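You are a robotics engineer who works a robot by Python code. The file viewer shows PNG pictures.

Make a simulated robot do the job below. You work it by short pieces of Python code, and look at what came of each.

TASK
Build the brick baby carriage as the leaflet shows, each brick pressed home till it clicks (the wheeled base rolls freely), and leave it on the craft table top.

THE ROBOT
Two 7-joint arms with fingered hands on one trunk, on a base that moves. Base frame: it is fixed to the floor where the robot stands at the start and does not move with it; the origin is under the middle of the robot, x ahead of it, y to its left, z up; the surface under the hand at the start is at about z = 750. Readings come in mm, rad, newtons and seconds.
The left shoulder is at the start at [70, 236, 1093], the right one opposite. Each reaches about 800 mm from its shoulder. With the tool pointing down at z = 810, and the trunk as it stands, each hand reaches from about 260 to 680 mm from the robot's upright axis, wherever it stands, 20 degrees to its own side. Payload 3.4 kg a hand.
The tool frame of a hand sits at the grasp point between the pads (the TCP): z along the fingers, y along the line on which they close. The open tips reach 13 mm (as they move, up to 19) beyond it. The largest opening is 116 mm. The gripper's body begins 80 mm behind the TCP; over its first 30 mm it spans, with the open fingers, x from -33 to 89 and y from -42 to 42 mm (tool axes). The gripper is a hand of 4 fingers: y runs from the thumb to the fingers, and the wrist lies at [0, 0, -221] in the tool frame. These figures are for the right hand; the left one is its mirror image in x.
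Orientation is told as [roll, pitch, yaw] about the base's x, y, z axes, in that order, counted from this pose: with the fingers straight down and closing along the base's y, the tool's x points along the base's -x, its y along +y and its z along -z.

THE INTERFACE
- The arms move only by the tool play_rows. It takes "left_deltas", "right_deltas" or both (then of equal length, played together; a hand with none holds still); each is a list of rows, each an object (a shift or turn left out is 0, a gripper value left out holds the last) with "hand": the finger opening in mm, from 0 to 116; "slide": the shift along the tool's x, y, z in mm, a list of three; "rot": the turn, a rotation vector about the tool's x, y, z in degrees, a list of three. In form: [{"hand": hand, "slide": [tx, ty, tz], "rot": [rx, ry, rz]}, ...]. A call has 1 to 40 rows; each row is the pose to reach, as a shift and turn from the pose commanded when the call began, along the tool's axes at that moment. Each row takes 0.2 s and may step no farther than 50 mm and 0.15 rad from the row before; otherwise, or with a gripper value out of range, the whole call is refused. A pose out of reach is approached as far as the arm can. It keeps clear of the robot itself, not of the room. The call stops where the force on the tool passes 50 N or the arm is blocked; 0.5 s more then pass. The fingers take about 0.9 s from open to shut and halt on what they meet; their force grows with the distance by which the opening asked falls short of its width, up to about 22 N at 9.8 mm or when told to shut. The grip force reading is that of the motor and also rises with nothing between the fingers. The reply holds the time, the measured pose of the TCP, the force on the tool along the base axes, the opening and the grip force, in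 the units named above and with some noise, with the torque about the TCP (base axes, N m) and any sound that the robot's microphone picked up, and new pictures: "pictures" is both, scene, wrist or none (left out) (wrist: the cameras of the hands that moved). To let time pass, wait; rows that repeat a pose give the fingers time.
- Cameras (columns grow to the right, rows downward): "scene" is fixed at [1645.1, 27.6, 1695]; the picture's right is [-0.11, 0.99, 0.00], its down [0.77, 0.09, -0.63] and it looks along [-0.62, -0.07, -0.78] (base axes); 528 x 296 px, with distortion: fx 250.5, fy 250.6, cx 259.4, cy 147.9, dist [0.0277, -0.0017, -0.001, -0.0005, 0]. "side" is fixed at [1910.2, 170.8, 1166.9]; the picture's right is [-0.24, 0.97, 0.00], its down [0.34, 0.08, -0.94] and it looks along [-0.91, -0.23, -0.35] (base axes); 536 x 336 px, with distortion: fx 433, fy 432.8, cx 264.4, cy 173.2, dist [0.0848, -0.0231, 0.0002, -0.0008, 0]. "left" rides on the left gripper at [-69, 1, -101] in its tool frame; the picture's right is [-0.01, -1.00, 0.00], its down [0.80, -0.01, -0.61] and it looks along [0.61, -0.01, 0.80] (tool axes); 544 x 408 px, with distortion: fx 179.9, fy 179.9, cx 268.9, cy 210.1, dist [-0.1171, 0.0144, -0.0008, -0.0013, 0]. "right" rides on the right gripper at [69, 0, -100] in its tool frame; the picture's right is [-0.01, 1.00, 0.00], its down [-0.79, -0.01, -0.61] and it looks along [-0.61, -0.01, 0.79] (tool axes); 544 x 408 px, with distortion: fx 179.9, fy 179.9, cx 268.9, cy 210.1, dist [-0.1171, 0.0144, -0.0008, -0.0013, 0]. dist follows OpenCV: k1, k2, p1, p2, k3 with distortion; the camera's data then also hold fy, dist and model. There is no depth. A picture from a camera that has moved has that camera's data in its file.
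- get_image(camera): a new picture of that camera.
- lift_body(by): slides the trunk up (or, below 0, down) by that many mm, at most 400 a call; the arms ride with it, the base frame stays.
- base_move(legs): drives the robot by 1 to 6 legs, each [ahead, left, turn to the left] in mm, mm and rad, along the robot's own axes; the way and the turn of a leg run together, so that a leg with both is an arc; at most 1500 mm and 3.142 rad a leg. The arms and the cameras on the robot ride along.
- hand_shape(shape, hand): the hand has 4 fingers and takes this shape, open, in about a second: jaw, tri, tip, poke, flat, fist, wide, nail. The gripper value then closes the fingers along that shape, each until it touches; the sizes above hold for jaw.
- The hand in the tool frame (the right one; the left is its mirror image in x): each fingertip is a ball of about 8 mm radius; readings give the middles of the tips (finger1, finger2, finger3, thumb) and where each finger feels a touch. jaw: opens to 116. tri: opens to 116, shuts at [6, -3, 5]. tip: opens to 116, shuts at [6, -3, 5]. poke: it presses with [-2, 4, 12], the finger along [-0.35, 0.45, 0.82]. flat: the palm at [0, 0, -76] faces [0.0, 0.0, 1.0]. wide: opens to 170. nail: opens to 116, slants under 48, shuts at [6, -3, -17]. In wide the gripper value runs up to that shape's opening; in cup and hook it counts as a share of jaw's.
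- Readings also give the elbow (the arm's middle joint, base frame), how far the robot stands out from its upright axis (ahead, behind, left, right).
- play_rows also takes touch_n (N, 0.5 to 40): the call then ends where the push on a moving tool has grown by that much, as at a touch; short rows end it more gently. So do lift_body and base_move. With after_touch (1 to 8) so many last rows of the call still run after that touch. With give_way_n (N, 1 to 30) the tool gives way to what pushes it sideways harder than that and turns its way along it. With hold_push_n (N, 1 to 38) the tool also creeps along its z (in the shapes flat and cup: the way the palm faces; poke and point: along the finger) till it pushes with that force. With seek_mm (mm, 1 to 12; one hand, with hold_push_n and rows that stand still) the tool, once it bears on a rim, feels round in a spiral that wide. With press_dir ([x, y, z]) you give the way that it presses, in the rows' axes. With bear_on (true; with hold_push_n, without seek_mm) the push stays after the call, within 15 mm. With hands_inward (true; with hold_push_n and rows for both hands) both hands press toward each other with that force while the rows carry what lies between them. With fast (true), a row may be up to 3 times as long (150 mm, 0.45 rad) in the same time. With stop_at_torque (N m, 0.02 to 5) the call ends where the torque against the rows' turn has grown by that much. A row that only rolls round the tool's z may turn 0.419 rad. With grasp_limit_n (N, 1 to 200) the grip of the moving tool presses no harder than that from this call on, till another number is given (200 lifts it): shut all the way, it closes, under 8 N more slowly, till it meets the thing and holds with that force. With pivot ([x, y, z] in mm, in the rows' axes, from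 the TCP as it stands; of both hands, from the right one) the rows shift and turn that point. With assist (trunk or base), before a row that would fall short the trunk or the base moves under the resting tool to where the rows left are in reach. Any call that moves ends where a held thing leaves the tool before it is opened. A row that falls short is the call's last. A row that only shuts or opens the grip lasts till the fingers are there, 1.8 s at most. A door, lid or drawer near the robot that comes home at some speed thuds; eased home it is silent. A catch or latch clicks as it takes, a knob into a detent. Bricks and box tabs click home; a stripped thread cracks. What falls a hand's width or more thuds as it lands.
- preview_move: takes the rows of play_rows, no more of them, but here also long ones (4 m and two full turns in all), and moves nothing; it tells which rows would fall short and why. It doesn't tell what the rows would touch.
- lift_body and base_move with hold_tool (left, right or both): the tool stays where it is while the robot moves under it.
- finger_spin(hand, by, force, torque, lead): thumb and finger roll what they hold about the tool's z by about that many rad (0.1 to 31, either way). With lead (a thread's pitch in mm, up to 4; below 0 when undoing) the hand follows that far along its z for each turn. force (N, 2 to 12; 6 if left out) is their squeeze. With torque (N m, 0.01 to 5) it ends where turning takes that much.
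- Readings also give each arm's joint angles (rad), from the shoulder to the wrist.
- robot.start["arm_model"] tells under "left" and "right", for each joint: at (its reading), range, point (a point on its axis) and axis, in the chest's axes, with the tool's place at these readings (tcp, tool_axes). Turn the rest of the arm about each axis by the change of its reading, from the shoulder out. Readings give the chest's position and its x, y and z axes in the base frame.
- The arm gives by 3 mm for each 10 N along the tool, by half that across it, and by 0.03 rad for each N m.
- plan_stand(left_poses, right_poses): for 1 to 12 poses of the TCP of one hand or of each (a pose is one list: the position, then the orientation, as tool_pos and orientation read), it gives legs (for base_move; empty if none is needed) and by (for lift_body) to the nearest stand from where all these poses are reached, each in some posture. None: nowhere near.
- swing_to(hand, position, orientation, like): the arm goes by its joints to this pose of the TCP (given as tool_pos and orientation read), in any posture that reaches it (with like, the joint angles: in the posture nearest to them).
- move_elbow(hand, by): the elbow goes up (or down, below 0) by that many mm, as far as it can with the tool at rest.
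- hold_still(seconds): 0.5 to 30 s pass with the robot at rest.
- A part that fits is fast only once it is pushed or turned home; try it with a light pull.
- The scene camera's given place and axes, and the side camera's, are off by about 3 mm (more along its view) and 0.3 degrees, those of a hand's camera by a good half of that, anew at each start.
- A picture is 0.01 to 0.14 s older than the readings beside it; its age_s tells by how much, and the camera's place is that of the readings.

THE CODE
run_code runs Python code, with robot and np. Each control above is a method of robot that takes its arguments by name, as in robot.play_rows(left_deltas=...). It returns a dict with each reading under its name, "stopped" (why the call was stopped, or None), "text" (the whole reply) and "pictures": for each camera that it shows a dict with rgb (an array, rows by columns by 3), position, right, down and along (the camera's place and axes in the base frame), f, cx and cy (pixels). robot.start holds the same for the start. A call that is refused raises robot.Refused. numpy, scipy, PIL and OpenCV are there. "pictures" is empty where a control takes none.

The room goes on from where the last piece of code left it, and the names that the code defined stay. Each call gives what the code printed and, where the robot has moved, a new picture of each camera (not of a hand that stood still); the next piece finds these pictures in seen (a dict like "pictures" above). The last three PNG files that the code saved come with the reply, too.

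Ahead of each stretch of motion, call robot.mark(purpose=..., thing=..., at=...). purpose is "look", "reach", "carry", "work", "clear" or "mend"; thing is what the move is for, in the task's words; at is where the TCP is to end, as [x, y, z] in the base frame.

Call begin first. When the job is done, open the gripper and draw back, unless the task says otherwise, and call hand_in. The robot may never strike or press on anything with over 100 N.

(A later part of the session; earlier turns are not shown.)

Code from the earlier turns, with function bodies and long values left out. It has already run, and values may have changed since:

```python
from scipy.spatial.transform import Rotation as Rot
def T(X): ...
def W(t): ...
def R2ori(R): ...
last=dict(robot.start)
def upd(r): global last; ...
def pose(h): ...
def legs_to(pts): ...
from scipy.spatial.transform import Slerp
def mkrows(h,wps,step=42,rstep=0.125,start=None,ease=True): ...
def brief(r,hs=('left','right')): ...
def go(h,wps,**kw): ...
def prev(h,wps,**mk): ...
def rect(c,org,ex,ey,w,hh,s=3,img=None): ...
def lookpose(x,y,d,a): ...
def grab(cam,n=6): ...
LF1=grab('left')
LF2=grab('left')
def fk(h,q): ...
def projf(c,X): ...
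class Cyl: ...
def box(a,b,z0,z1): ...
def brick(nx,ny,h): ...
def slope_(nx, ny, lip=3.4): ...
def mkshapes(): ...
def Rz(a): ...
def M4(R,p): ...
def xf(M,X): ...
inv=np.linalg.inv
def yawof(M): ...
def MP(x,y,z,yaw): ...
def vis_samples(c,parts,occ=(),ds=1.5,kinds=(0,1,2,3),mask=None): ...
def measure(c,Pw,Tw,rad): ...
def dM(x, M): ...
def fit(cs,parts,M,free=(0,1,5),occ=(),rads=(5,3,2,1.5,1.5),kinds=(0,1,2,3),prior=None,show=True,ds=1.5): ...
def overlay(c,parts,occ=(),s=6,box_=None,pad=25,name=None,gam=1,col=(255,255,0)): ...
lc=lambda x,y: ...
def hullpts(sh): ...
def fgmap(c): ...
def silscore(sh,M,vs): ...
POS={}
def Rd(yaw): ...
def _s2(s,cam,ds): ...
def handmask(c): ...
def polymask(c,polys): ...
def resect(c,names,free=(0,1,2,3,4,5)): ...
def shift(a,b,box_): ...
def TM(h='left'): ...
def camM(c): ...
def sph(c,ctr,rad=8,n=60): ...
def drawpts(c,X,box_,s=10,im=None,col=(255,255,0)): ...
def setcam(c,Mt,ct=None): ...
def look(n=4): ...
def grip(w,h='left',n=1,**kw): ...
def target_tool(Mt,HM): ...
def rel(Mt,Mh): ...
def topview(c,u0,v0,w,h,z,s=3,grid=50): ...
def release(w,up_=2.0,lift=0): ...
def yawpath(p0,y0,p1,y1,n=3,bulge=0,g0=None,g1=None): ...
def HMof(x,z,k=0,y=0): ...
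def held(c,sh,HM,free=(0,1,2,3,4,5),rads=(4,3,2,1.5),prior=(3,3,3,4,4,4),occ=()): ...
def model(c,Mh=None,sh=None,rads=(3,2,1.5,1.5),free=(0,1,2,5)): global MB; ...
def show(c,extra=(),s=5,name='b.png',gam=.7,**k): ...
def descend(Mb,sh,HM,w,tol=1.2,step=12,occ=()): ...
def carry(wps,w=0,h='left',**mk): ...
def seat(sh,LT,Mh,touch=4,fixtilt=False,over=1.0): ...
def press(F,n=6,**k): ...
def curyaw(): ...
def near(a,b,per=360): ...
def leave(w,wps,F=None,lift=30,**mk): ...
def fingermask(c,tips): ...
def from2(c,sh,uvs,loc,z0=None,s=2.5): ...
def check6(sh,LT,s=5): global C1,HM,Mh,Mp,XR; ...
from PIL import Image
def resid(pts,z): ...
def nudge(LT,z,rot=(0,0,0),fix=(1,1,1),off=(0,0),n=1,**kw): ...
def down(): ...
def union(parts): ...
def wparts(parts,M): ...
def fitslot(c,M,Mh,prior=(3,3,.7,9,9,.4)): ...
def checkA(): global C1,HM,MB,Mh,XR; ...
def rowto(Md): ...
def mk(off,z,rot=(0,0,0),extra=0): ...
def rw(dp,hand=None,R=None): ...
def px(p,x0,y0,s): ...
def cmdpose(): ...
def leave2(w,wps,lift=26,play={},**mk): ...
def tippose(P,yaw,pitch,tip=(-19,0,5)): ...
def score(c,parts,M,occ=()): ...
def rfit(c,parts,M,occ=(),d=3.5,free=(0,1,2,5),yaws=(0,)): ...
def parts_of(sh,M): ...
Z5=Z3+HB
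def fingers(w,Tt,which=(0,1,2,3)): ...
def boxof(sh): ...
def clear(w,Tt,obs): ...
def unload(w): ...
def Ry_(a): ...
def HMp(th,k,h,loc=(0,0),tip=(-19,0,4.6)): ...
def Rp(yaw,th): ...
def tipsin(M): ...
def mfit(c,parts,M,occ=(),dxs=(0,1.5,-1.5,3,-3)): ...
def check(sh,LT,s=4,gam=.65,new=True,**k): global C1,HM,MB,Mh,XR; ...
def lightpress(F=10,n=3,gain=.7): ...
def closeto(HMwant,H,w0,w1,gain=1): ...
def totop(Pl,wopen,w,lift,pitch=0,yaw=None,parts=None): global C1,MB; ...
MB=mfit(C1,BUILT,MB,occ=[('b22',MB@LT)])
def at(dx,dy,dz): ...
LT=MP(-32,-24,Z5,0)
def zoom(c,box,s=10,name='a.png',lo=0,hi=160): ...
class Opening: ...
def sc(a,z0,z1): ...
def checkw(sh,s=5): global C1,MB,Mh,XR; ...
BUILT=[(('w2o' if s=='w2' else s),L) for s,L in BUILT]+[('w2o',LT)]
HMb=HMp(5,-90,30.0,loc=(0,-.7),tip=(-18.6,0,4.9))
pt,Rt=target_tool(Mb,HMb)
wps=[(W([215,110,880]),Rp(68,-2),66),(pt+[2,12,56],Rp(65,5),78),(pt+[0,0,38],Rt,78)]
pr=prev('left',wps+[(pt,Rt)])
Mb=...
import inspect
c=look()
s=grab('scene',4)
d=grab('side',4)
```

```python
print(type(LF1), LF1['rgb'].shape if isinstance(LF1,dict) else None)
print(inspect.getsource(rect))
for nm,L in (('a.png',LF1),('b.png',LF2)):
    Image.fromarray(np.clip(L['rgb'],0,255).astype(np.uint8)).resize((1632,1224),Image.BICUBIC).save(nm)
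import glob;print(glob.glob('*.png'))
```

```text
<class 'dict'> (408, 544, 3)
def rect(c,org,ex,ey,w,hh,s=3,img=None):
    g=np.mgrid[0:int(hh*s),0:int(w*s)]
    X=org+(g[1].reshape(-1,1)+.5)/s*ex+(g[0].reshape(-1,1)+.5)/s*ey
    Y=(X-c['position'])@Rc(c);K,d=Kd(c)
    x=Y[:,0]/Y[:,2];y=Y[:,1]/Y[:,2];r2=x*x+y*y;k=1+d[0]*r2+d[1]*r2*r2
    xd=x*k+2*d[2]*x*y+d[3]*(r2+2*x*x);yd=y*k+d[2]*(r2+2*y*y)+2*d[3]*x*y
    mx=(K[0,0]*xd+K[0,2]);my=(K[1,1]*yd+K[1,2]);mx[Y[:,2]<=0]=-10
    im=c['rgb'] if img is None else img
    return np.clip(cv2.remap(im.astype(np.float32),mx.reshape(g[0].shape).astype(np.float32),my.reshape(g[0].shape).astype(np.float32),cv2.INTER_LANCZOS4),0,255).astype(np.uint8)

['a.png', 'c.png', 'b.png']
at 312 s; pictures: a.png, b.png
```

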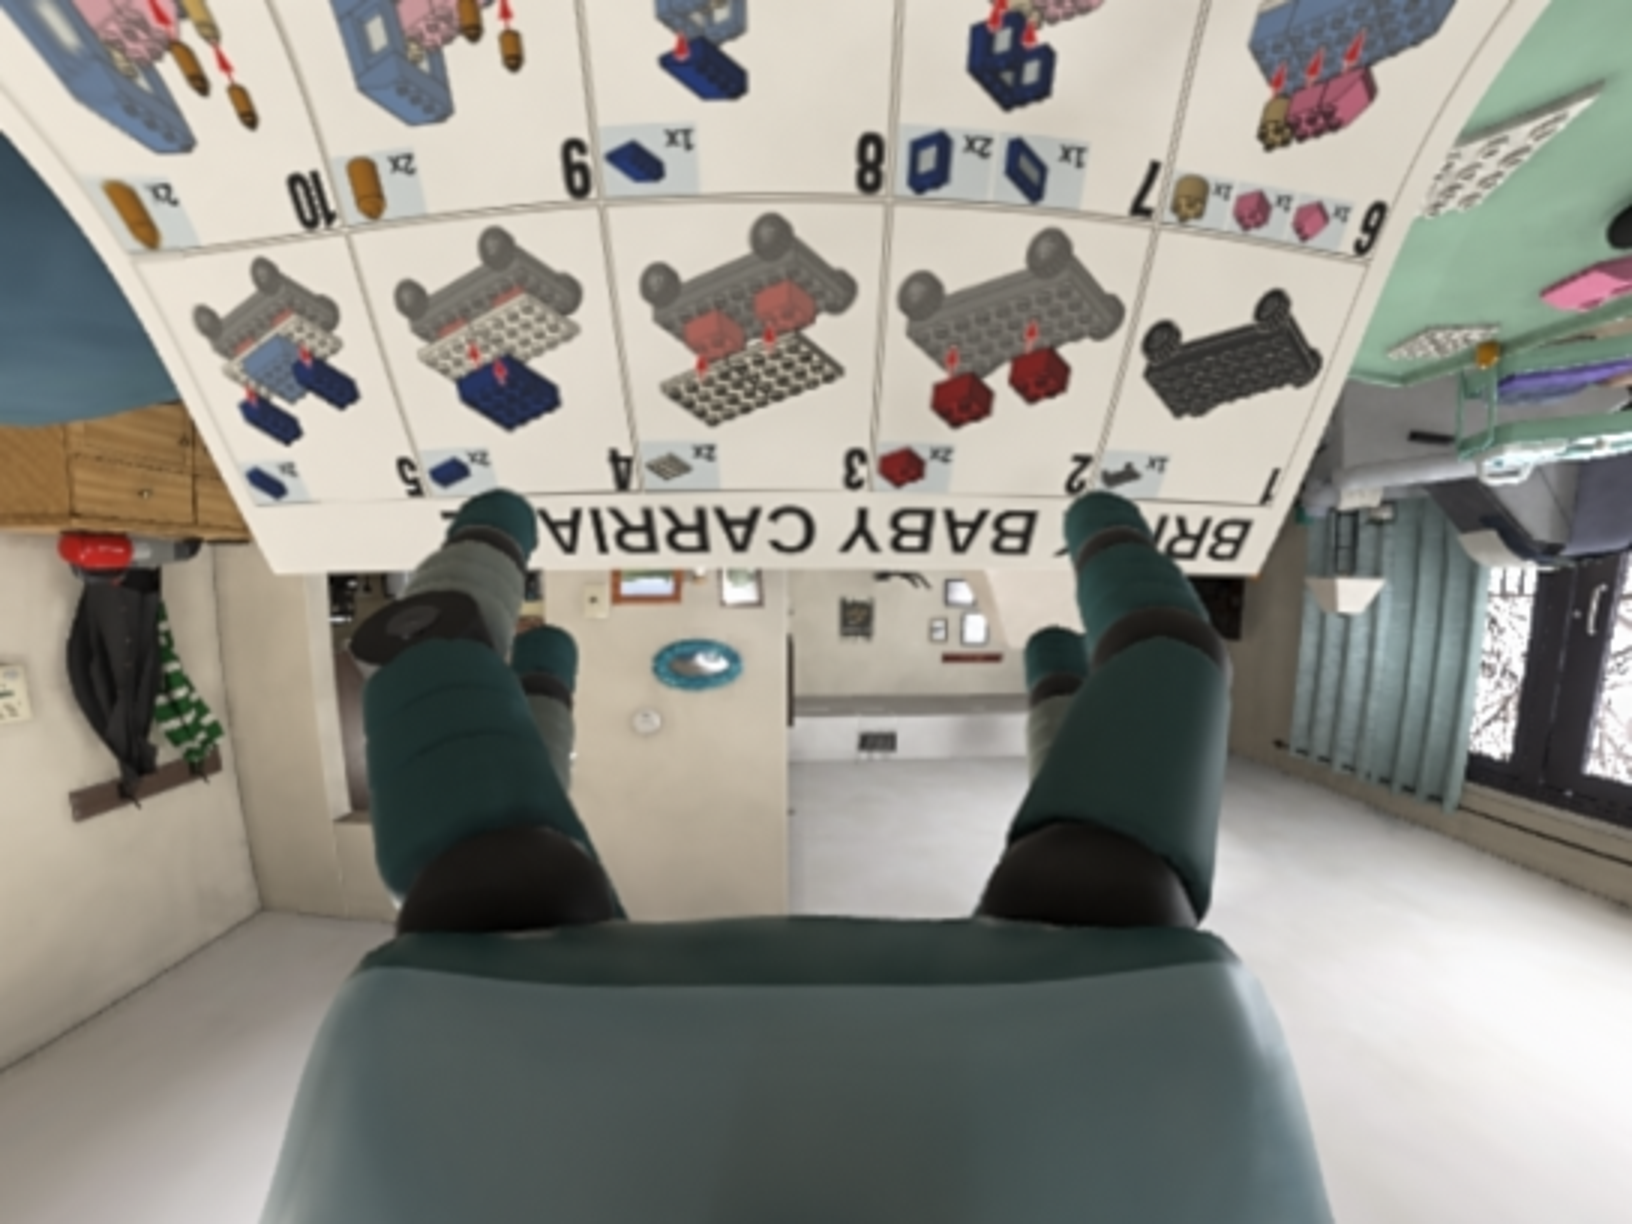

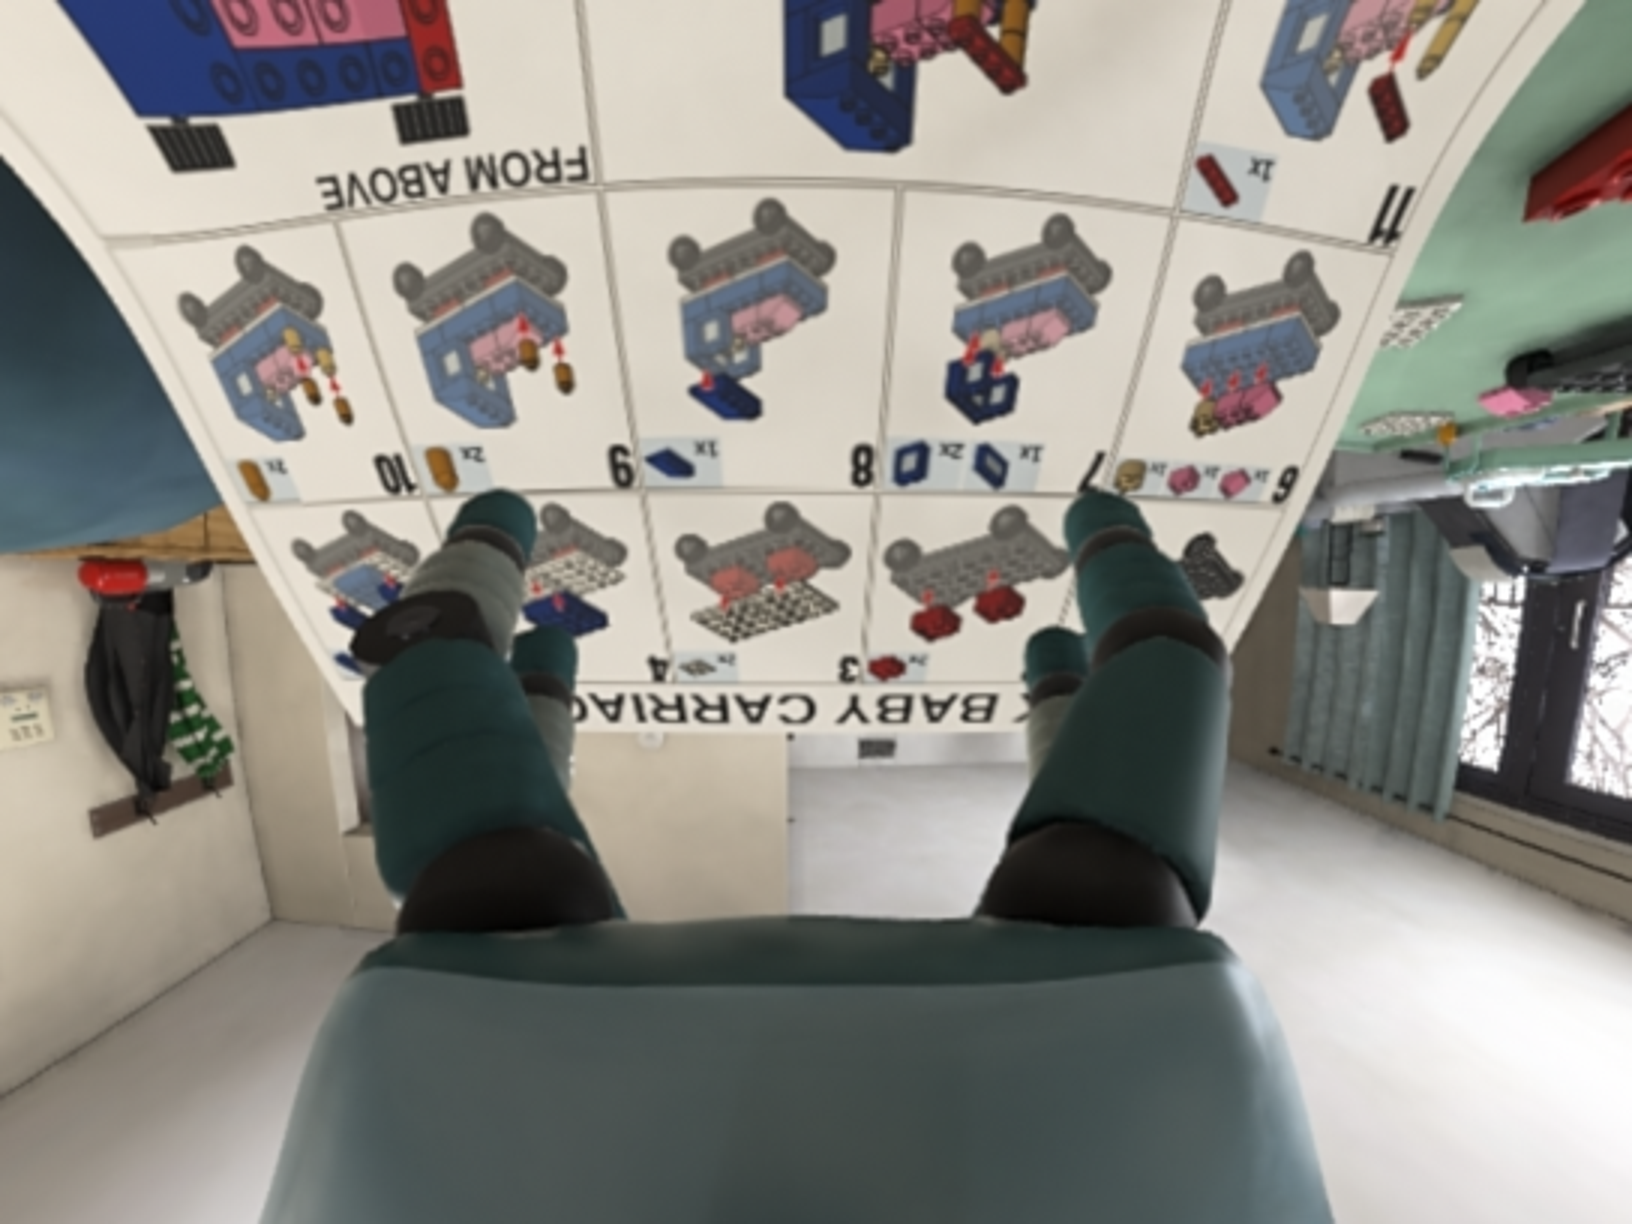

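```python
p,R=target_tool(Mb,HMb)
robot.mark(purpose='reach',thing='long blue window brick',at=[float(x) for x in p])
c,M,H=descend(Mb,'w4o',HMb,76)
overlay(c,[('w4o',M)],s=7,name='a.png',gam=.6,pad=35)
print(np.round(np.degrees(Rot.from_matrix(H[:3,:3]@HMb[:3,:3].T).as_rotvec()),2))
print(tipsin(M))
```

```text
stopped: None clock 313.6
left pos [509.2, -298.6, 792.5] T [245.2  36.2 792.5] ori [0.005, 0.093, 1.124] F [0.4, 0.1, 0.2] tq [0.01, -0.01, 0.0] w 76.7 g 0.1 q [-0.979, 0.194, 0.257, 2.206, -2.744, 1.337, -0.843] elb [  40.3 -130.4 1129.8]
  > left joints allow a turn about the tool's z of: [3.316, -4.014]
  > stops so far: 1, the hardest at 69 N
fit d [0.24, -0.34, 0.0, 0.0, 0.0, -0.03] pos [517.59, -282.17, 754.17] yaw -25.42 tilt [0.0, 0.0] n 240 inl 0.81 sd [0.04, 0.04, 0.11]
fit d [0.09, 0.15, 0.37, 0.0, 0.0, -0.01] pos [517.68, -282.02, 754.55] yaw -25.44 tilt [0.0, 0.0] n 240 inl 0.84 sd [0.05, 0.06, 0.12, 0.11]
  before closing: in tool [-22.06, -0.66, 36.06] want [-21.9   0.   34.7]
[ 0.3 -0.3 -0.2]
[[-47.    0.1  31.9]
 [-46.4 -38.5  34.7]
 [ 45.9 -37.6  34.9]
 [ 46.2  -0.2  30.9]]
at 314 s; pictures: scene, left, side, a.png
```

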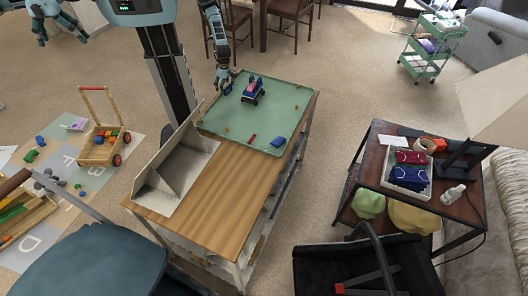

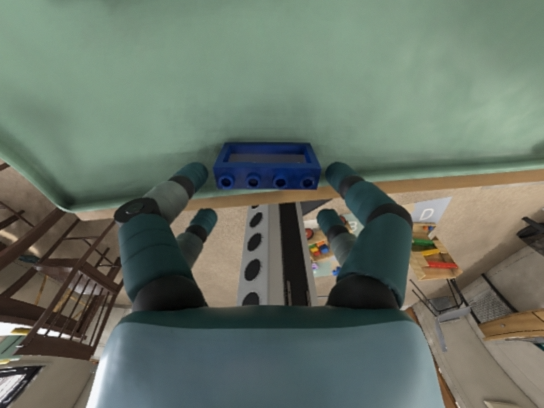

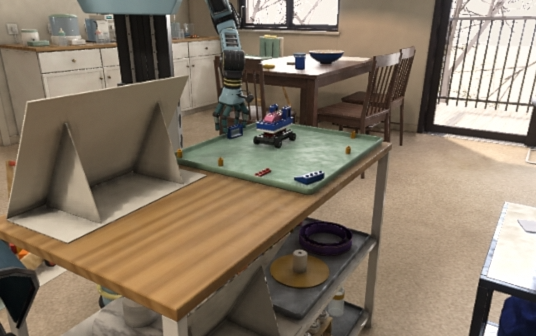

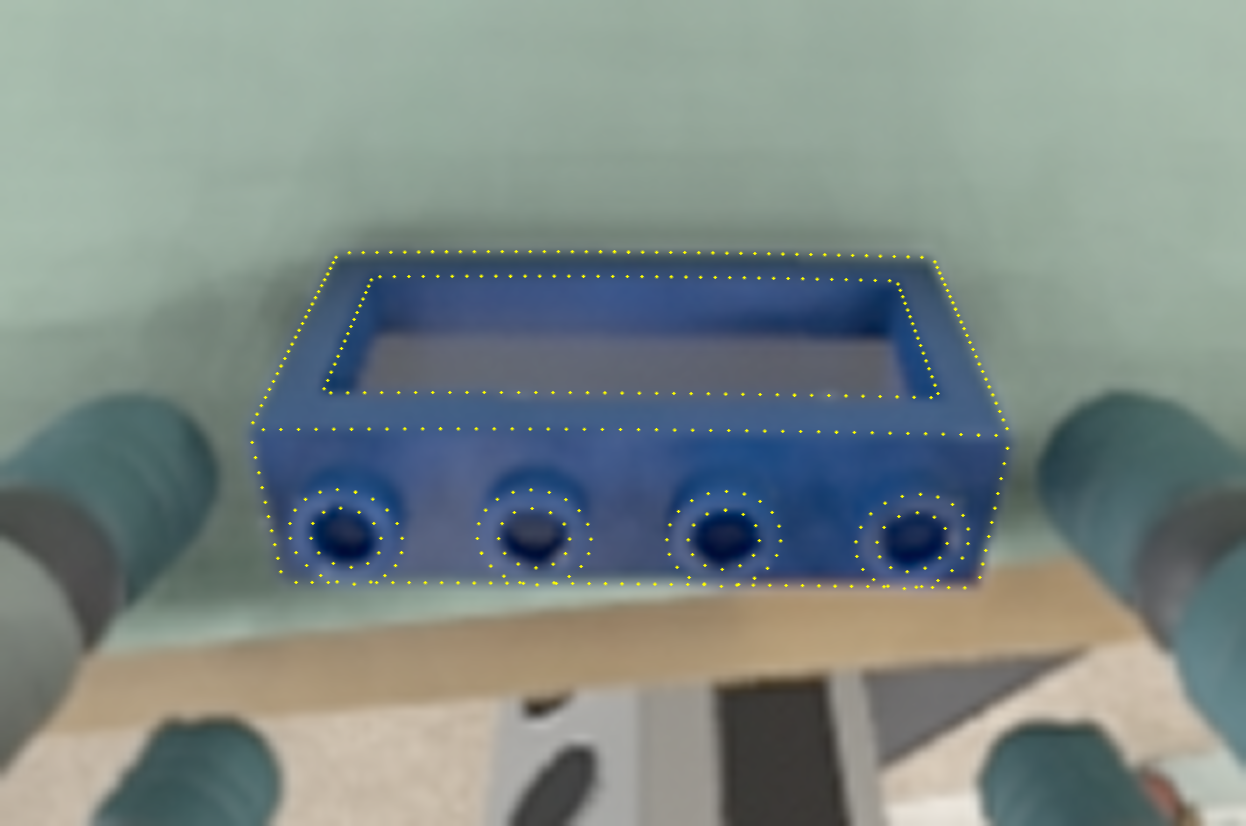

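```python
r=closeto(HMb,H,70,46)
c=look();Mh,HM=held(c,'w4o',inv(c['TM'])@M,rads=(3,2,1.5,1.2))
overlay(c,[('w4o',Mh)],s=7,name='a.png',gam=.6,pad=35)
print(tipsin(Mh))
```

```text
stopped: None clock 315.1
left pos [508.9, -299.0, 790.3] T [245.1  35.8 790.3] ori [0.003, 0.093, 1.124] F [-0.4, 1.0, -0.3] tq [0.02, 0.01, -0.02] w 47.7 g 3.9 q [-0.977, 0.194, 0.255, 2.199, -2.747, 1.33, -0.845] elb [  40.  -129.3 1131. ]
  > left_mean force: [0.08, 0.06, 0.01]
  > left_touch: [[-18.5, 33.6, 5.4], -, -, [-18.3, -30.8, 3.8]]
  > right_mean force: [-0.31, 0.12, 0.08]
  > left joints allow a turn about the tool's z of: [3.316, -4.014]
  > stops so far: 1, the hardest at 69 N
[[-19.3, 37.8, 4.7], [18.5, 16.2, 2.5], [18.5, -14.8, 1.9], [-19.4, -35.6, 4.3]]
fit d [-1.33, 0.28, 0.43, -0.04, -0.04, 0.16] pos [516.35, -281.74, 754.98] yaw -25.28 tilt [-0.04, 0.04] n 200 inl 0.85 sd [0.09, 0.08, 0.18, 0.16, 0.2, 0.15]
  in tool [-21.99, 0.64, 33.43] drot [0.07, 0.02, -0.15]
[[-37.    0.2  29. ]
 [-15.6 -37.4  34.6]
 [ 15.4 -37.5  35.1]
 [ 36.4  -0.1  29.1]]
at 315 s; pictures: scene, left, side, a.png
```

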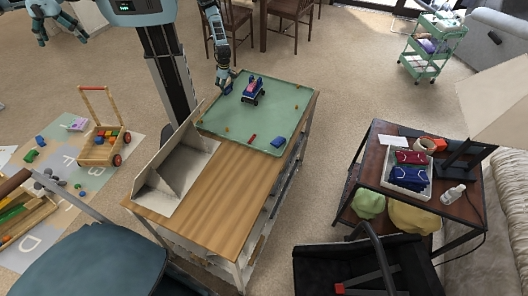

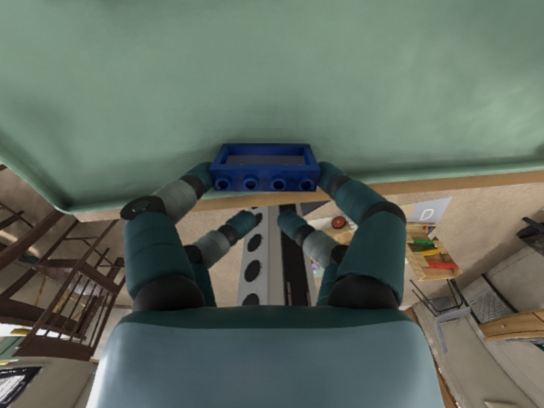

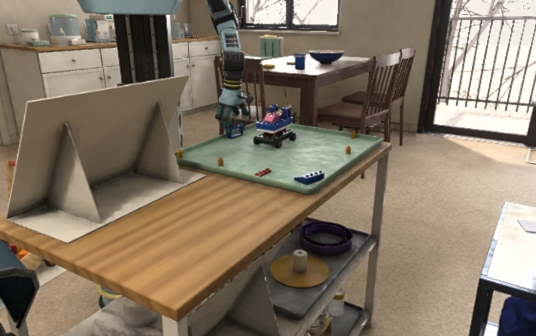

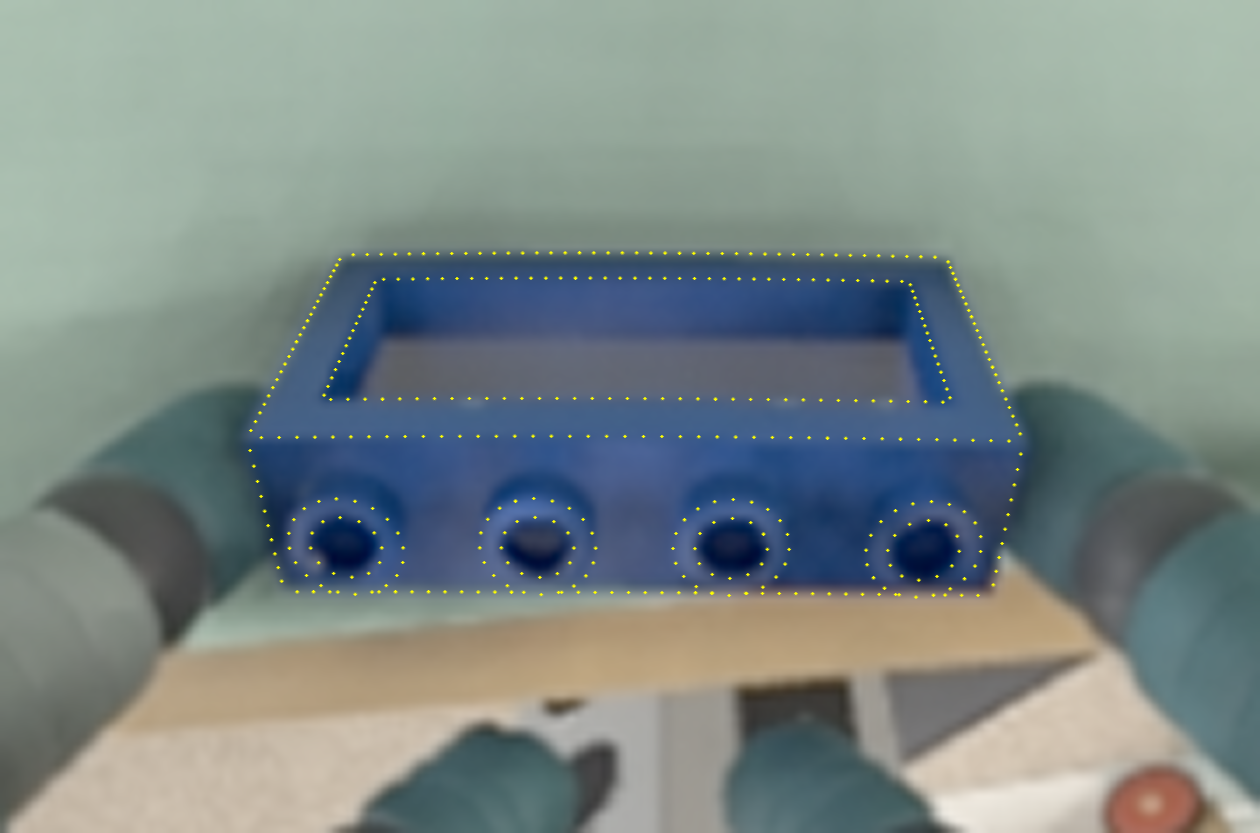

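```python
LT=MP(-56,0,Z5,-90)
p0,R0_=pose('left')
pf,Rf=at(-3,0,10)
sl=Slerp([0,1],Rot.from_matrix([R0_,Rf]))
wps=[(p0+[0,0,22],R0_),(p0+[-18,25,62],sl(.25).as_matrix()),(at(-18,-70,22)[0],sl(.7).as_matrix()),(at(-10,-18,16)[0],Rf),(at(-5,0,13)[0],Rf),(pf,Rf)]
for w_ in wps: print(np.round(xf(inv(MB),(M4(w_[1],w_[0])@HM)[:3,3]),1), round(yawof(M4(w_[1],w_[0])@HM),1))
r=prev('left',wps,step=28)
```

```text
[  13.9 -152.7  -10.5] -25.3
[  -4.3 -136.1   29.5] -45.8
[-76.  -62.2  66.8] -82.7
[-66.  -18.   60.8] -107.3
[-61.    0.   57.8] -107.3
[-59.    0.   54.8] -107.3
every row is in reach
left fingertips at the last pose, as now bent (base frame): [[504.0, -79.0, 872.0], [461.0, -88.0, 879.0], [451.0, -119.0, 878.0], [481.0, -150.0, 873.0]]
at 315 s; pictures: scene, side
```

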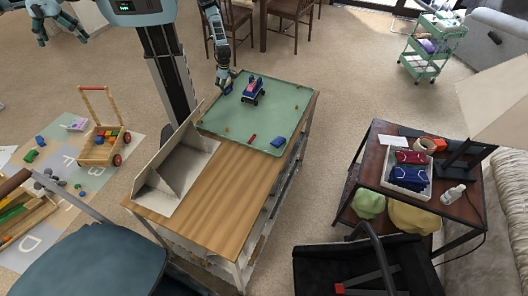

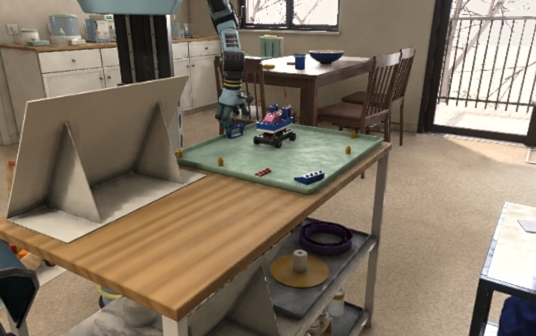

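```python
robot.mark(purpose='carry',thing='long blue window brick',at=[float(x) for x in at(0,0,0)[0]])
r=carry(wps,w=0,step=28)
C1=look()
Mh,H=held(C1,'w4o',HM,rads=(2.5,1.5,1.2),prior=(1.5,1.5,1.5,2,2,2))
MB=mfit(C1,BUILT,MB,[('w4o',Mh)]);XR=rel(MB@LT,Mh)
overlay(C1,wparts(BUILT,MB)+[('w4o',Mh)],s=6,name='b.png',gam=.6)
print(r['left_fingertips'])
```

```text
stopped: None clock 319.5
left pos [473.8, -110.1, 877.5] T [152.4 204.1 877.5] ori [0.007, 0.093, -0.307] F [0.1, -0.8, 0.0] tq [-0.01, 0.0, 0.01] w 43.4 g 22.0 q [-0.934, 0.436, 0.773, 2.082, -2.384, 1.536, -2.519] elb [  19.   -56.6 1141.8]
  > left_touch: [[-19.0, 34.0, 5.5], -, -, [-18.7, -29.7, 4.1]]
  > left joints allow a turn about the tool's z of: [0.524, -5.934]
  > stops so far: 1, the hardest at 69 N
fit d [0.53, 0.3, -0.43, -0.53, -1.09, -0.18] pos [492.5, -114.64, 841.75] yaw -107.47 tilt [-1.12, 0.36] n 180 inl 0.65 sd [0.12, 0.15, 0.22, 0.29, 0.23, 0.23]
  in tool [-22.44, 1.09, 33.82] drot [0.16, -1.2, 0.19]
fit d [-0.01, 0.01, -0.05, 0.0, 0.0, 0.0] pos [548.72, -133.2, 787.7] yaw -17.32 tilt [0.0, 0.0] n 699 inl 0.80 sd [0.02, 0.02, 0.08, 0.04]
  score 0.63
REL pos [-0.98, -3.19, 9.25] rot [1.18, -0.01, -0.15]
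[[-19.3, 37.8, 4.7], [19.0, 6.0, -2.0], [18.7, -5.8, -1.5], [-19.4, -35.4, 3.5]]
at 320 s; pictures: scene, left, side, b.png
```

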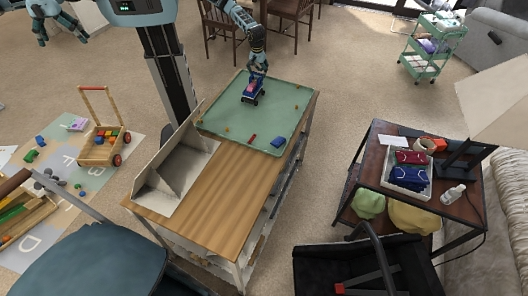

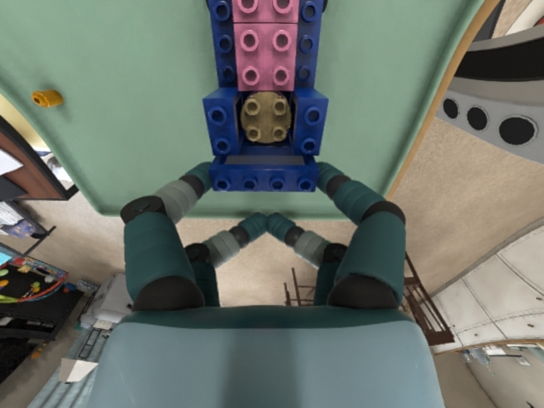

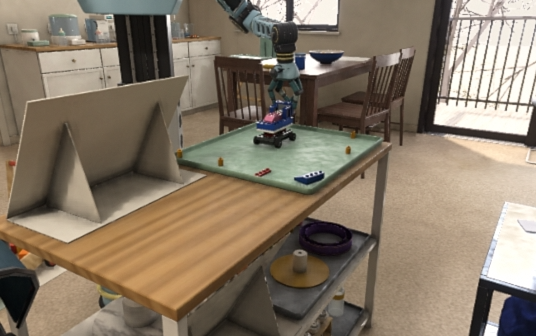

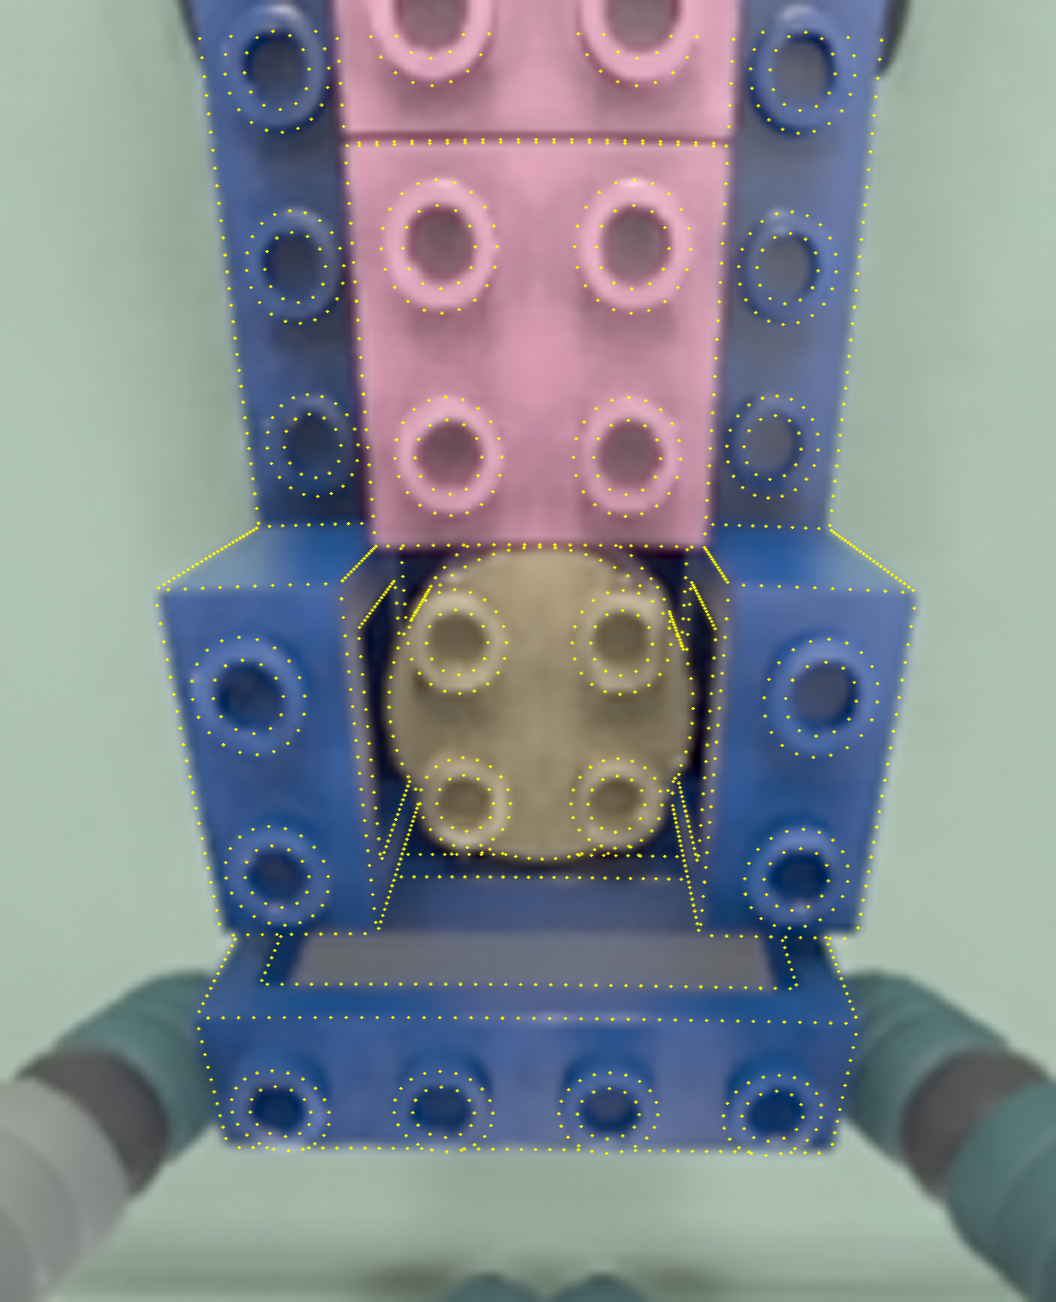

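```python
Mh,H=held(C1,'w4o',HM,rads=(2.5,1.5,1.2),prior=(1.5,1.5,1.5,2,2,2),occ=wparts(BUILT,MB));XR=rel(MB@LT,Mh)
Mh2,H2=held(C1,'w4o',HM,rads=(1.5,1.2,1.2),prior=(.7,.7,.7,.7,.7,.7),occ=wparts(BUILT,MB));XR=rel(MB@LT,Mh2)
print(np.round(HM[:3,3],2)); rel(MB@LT,TM()@HM)
d=grab('side',6)
overlay(d,wparts(BUILT,MB)+[('w4o',Mh)],s=12,name='a.png',gam=.7,pad=12)
```

```text
fit d [0.85, 0.23, 0.37, -0.33, -0.6, -0.1] pos [492.82, -114.72, 842.55] yaw -107.38 tilt [-0.63, 0.16] n 129 inl 0.76 sd [0.17, 0.28, 0.26, 0.43, 0.27, 0.33]
  in tool [-22.69, 1.12, 32.99] drot [0.13, -0.68, 0.1]
REL pos [-1.0, -2.87, 10.05] rot [0.65, 0.03, -0.07]
fit d [0.4, 0.26, 0.11, -0.28, -0.19, -0.03] pos [492.37, -114.68, 842.29] yaw -107.31 tilt [-0.22, 0.11] n 132 inl 0.75 sd [0.16, 0.17, 0.22, 0.24, 0.21, 0.2]
  in tool [-22.28, 1.01, 33.29] drot [0.21, -0.26, 0.04]
REL pos [-0.9, -3.31, 9.79] rot [0.24, -0.04, 0.0]
[-22.    0.6  33.4]
REL pos [-0.54, -3.61, 9.68] rot [-0.02, 0.17, 0.03]
at 320 s; pictures: a.png
```

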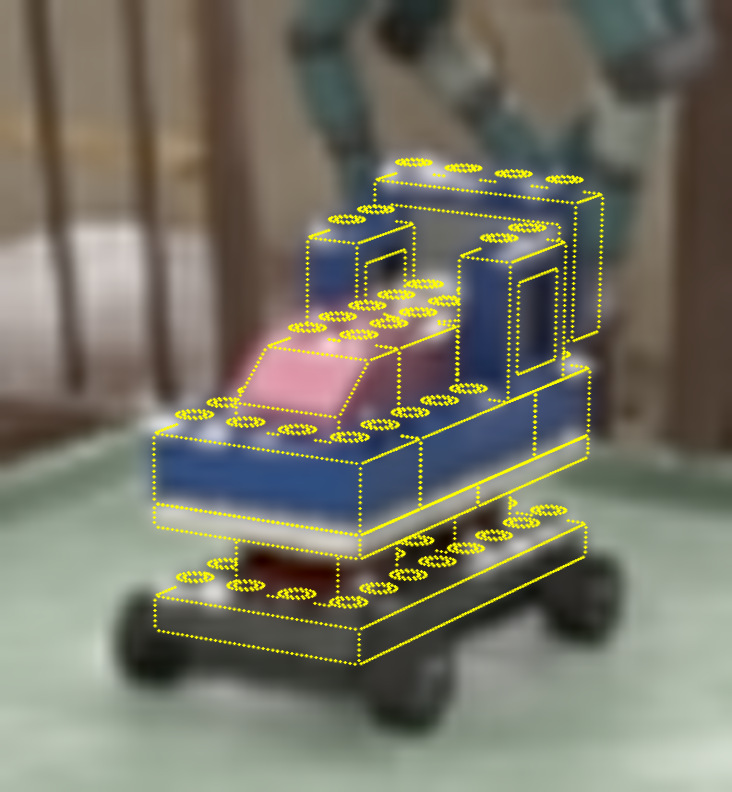

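```python
HM=H2.copy();Mh=Mh2
r=nudge(LT,6.2,fix=(0,0,1),off=(-.1,0.0),n=2)
H=checkw('w4o',6)
```

```text
nudge [-3.6 -0.8  3.3] [-0. -0.  0.]
stopped: None clock 320.5
left pos [476.9, -111.3, 875.4] T [155.7 203.9 875.4] ori [0.007, 0.095, -0.307] F [0.0, -0.3, -0.4] tq [-0.02, 0.01, 0.03] w 43.4 g 21.6 q [-0.923, 0.442, 0.757, 2.079, -2.393, 1.532, -2.506] elb [  18.9  -56.  1143.5]
  > left_touch: [[-18.7, 34.3, 5.0], -, -, [-19.0, -29.7, 4.2]]
  > left joints allow a turn about the tool's z of: [0.698, -5.934]
  > stops so far: 1, the hardest at 69 N
fit d [-0.03, 0.02, -0.0, 0.0, 0.0, 0.01] pos [548.49, -133.48, 788.39] yaw -17.30 tilt [0.0, 0.0] n 662 inl 0.80 sd [0.02, 0.02, 0.08, 0.04]
  score 0.66
fit d [-0.01, -0.0, 0.04, -0.0, 0.08, -0.05] pos [495.4, -115.87, 840.19] yaw -107.36 tilt [-0.03, 0.08] n 99 inl 0.83 sd [0.22, 0.18, 0.23, 0.25, 0.26, 0.21]
  in tool [-22.27, 1.0, 33.25] drot [0.02, 0.07, 0.05]
REL pos [-1.02, 0.07, 7.01] rot [0.05, -0.06, -0.06]
at 321 s; pictures: scene, left, side, b.png
```

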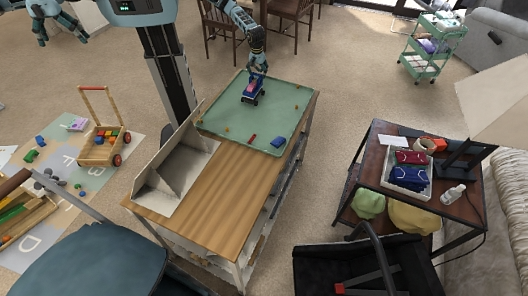

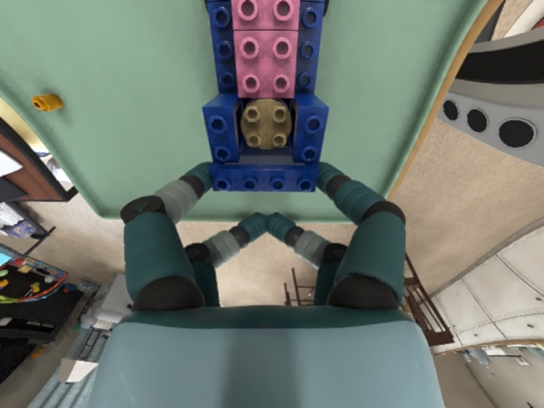

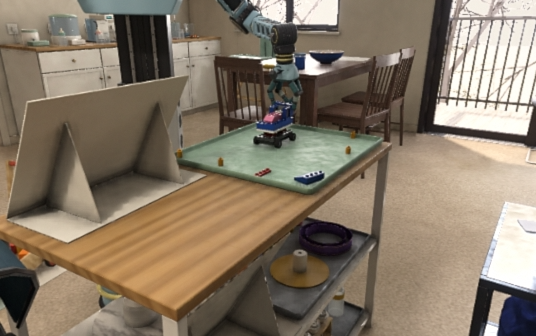

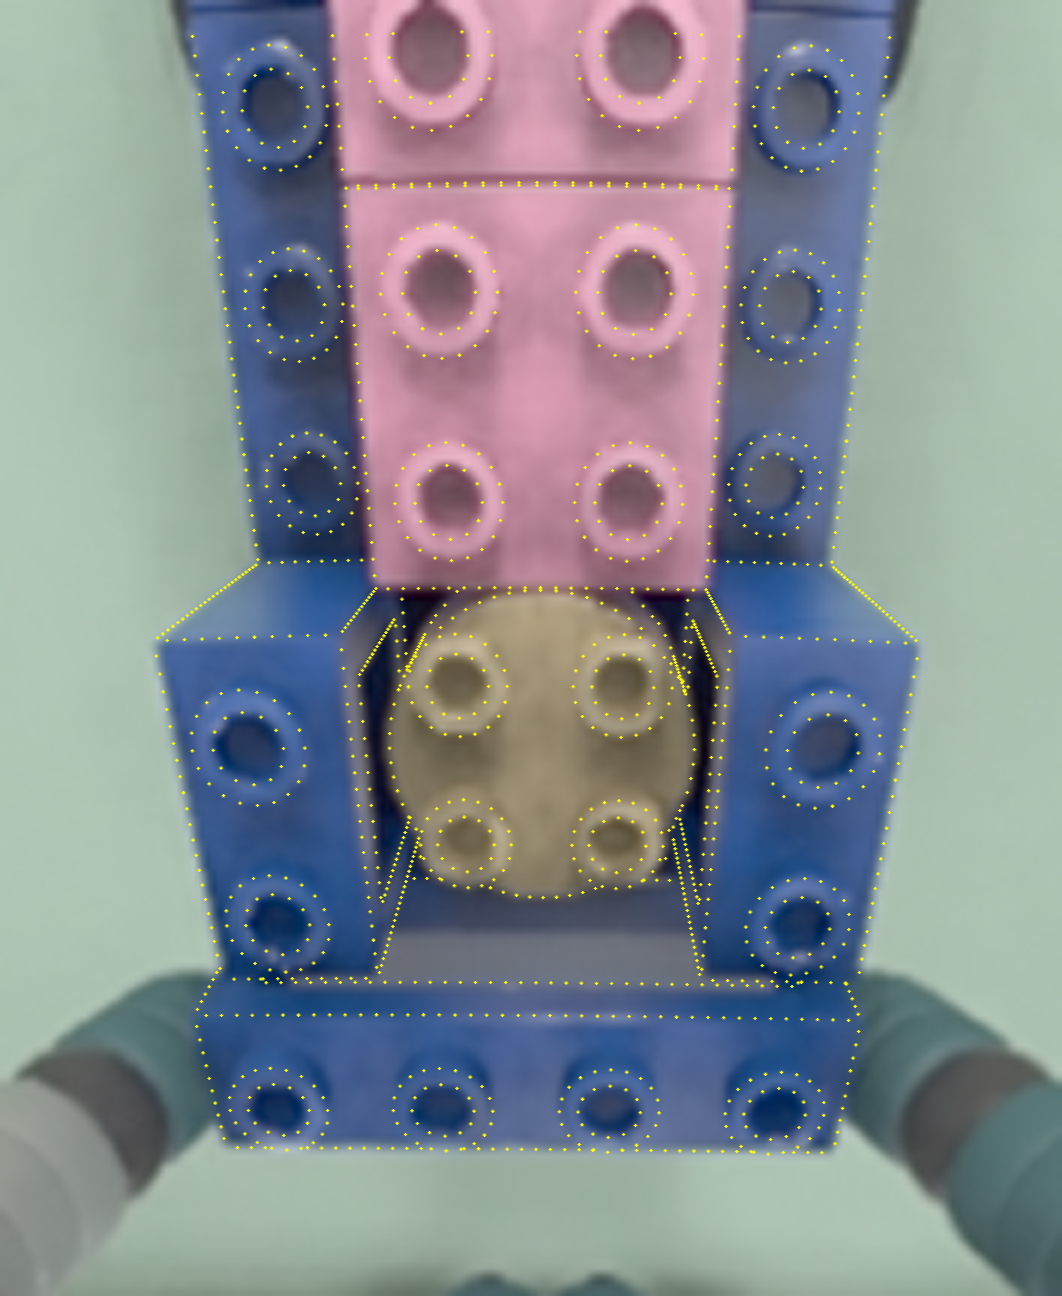

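```python
r=nudge(LT,5.2,fix=(0,0,1),off=(0,0.07),n=1)
H=checkw('w4o',6)
```

```text
nudge [-0.2 -1.1  1.8] [ 0.   0.  -0.1]
stopped: None clock 321.3
left pos [476.4, -113.4, 873.2] T [155.9 201.8 873.2] ori [0.007, 0.093, -0.307] F [-0.2, 0.2, 0.2] tq [0.03, 0.04, 0.01] w 43.4 g 21.9 q [-0.929, 0.436, 0.752, 2.08, -2.396, 1.527, -2.506] elb [  21.   -52.9 1139.1]
  > left_touch: [[-19.0, 33.8, 5.4], -, -, [-18.9, -29.5, 3.7]]
  > left joints allow a turn about the tool's z of: [0.698, -5.934]
  > stops so far: 1, the hardest at 69 N
fit d [-0.02, 0.03, -0.04, 0.0, 0.0, 0.0] pos [549.1, -133.62, 787.99] yaw -17.37 tilt [0.0, 0.0] n 646 inl 0.77 sd [0.02, 0.02, 0.08, 0.04]
  score 0.64
fit d [-0.05, 0.01, -0.01, -0.01, 0.03, -0.02] pos [494.92, -117.98, 837.99] yaw -107.34 tilt [-0.19, 0.11] n 100 inl 0.84 sd [0.22, 0.18, 0.23, 0.25, 0.26, 0.21]
  in tool [-22.23, 1.0, 33.3] drot [0.01, 0.02, 0.02]
REL pos [1.25, -0.38, 5.19] rot [0.22, -0.05, 0.04]
at 321 s; pictures: scene, side, b.png
```

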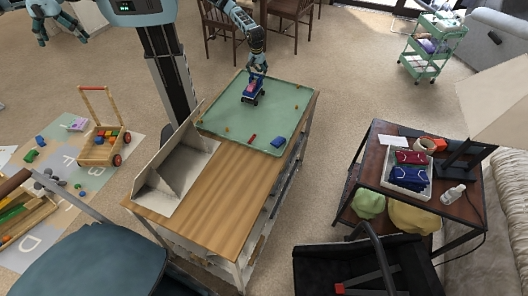

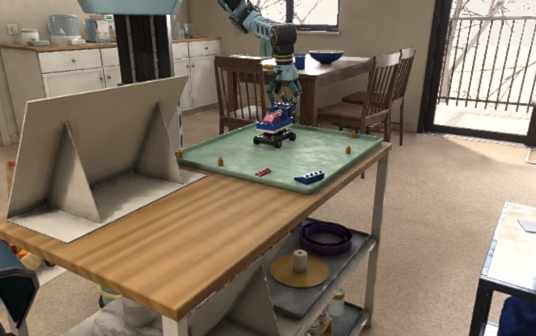

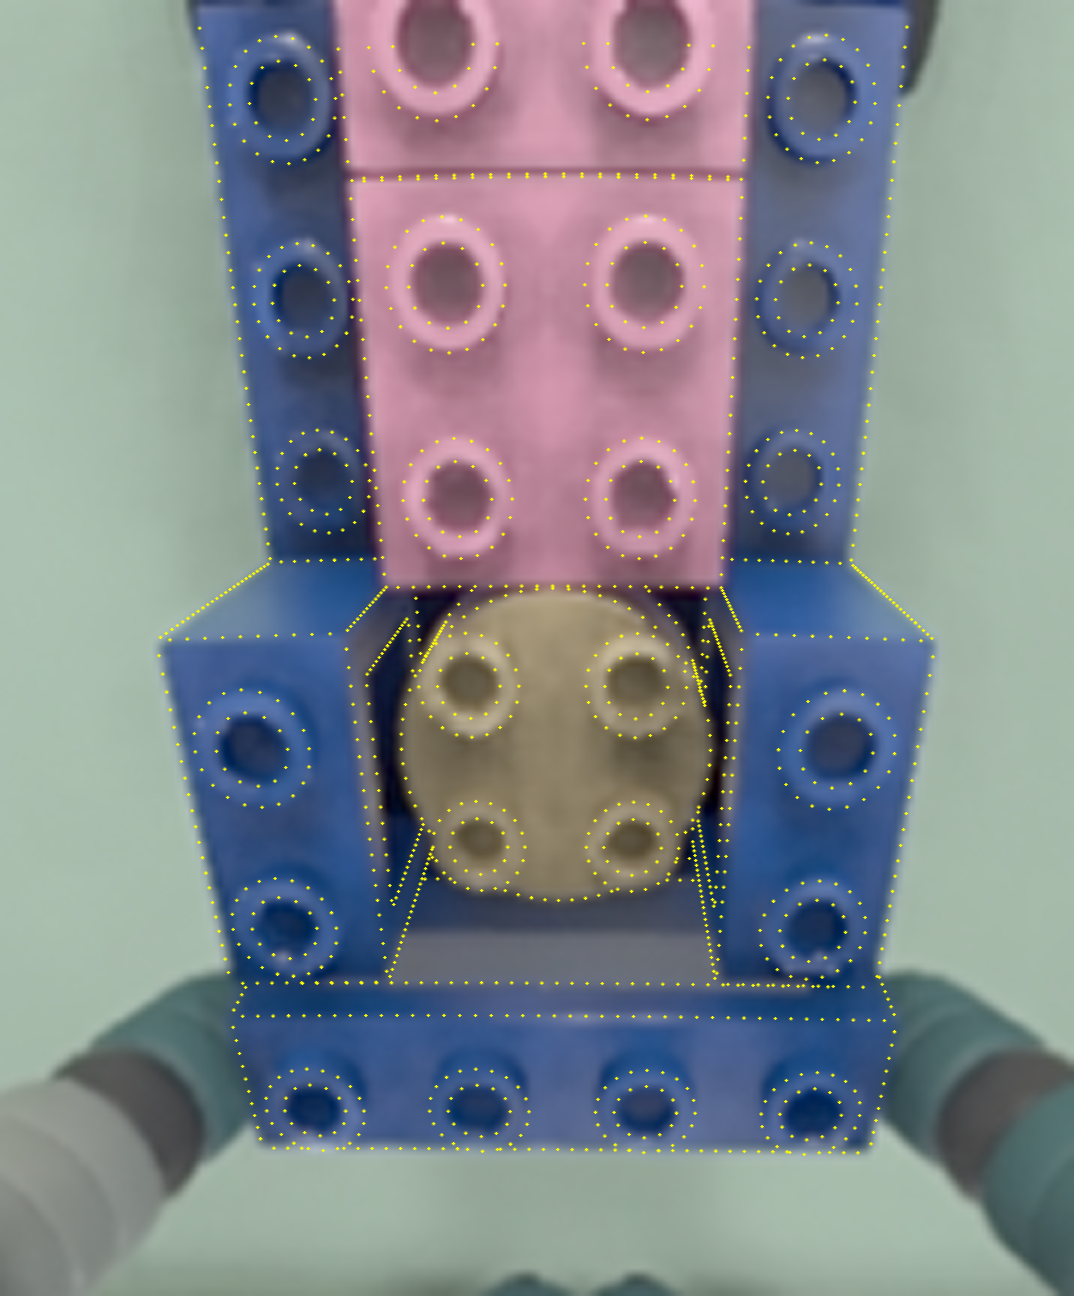

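```python
r=nudge(LT,4.0,fix=(0,0,1),off=(0.25,0.0),n=1)
H=checkw('w4o',6)
```

```text
nudge [-0.5  1.   1.2] [-0. -0.  0.]
stopped: None clock 322.1
left pos [477.4, -111.9, 871.9] T [156.4 203.5 871.9] ori [0.007, 0.093, -0.307] F [0.0, 0.5, -0.2] tq [0.02, -0.02, -0.01] w 43.4 g 21.9 q [-0.923, 0.44, 0.747, 2.075, -2.4, 1.524, -2.505] elb [  17.1  -55.2 1139.9]
  > left_touch: [[-19.5, 34.3, 4.3], -, -, [-19.3, -29.9, 3.8]]
  > left joints allow a turn about the tool's z of: [0.698, -5.934]
  > stops so far: 1, the hardest at 69 N
fit d [-0.02, 0.03, -0.03, 0.0, 0.0, 0.03] pos [549.46, -132.84, 788.26] yaw -17.30 tilt [0.0, 0.0] n 628 inl 0.77 sd [0.02, 0.02, 0.08, 0.04]
  score 0.62
fit d [-0.03, 0.01, 0.02, -0.0, 0.04, -0.04] pos [495.94, -116.48, 836.71] yaw -107.35 tilt [-0.18, 0.11] n 105 inl 0.85 sd [0.22, 0.18, 0.23, 0.25, 0.26, 0.2]
  in tool [-22.24, 1.0, 33.27] drot [0.01, 0.04, 0.04]
REL pos [0.3, 0.04, 3.65] rot [0.2, -0.05, -0.05]
at 322 s; pictures: scene, side, b.png
```

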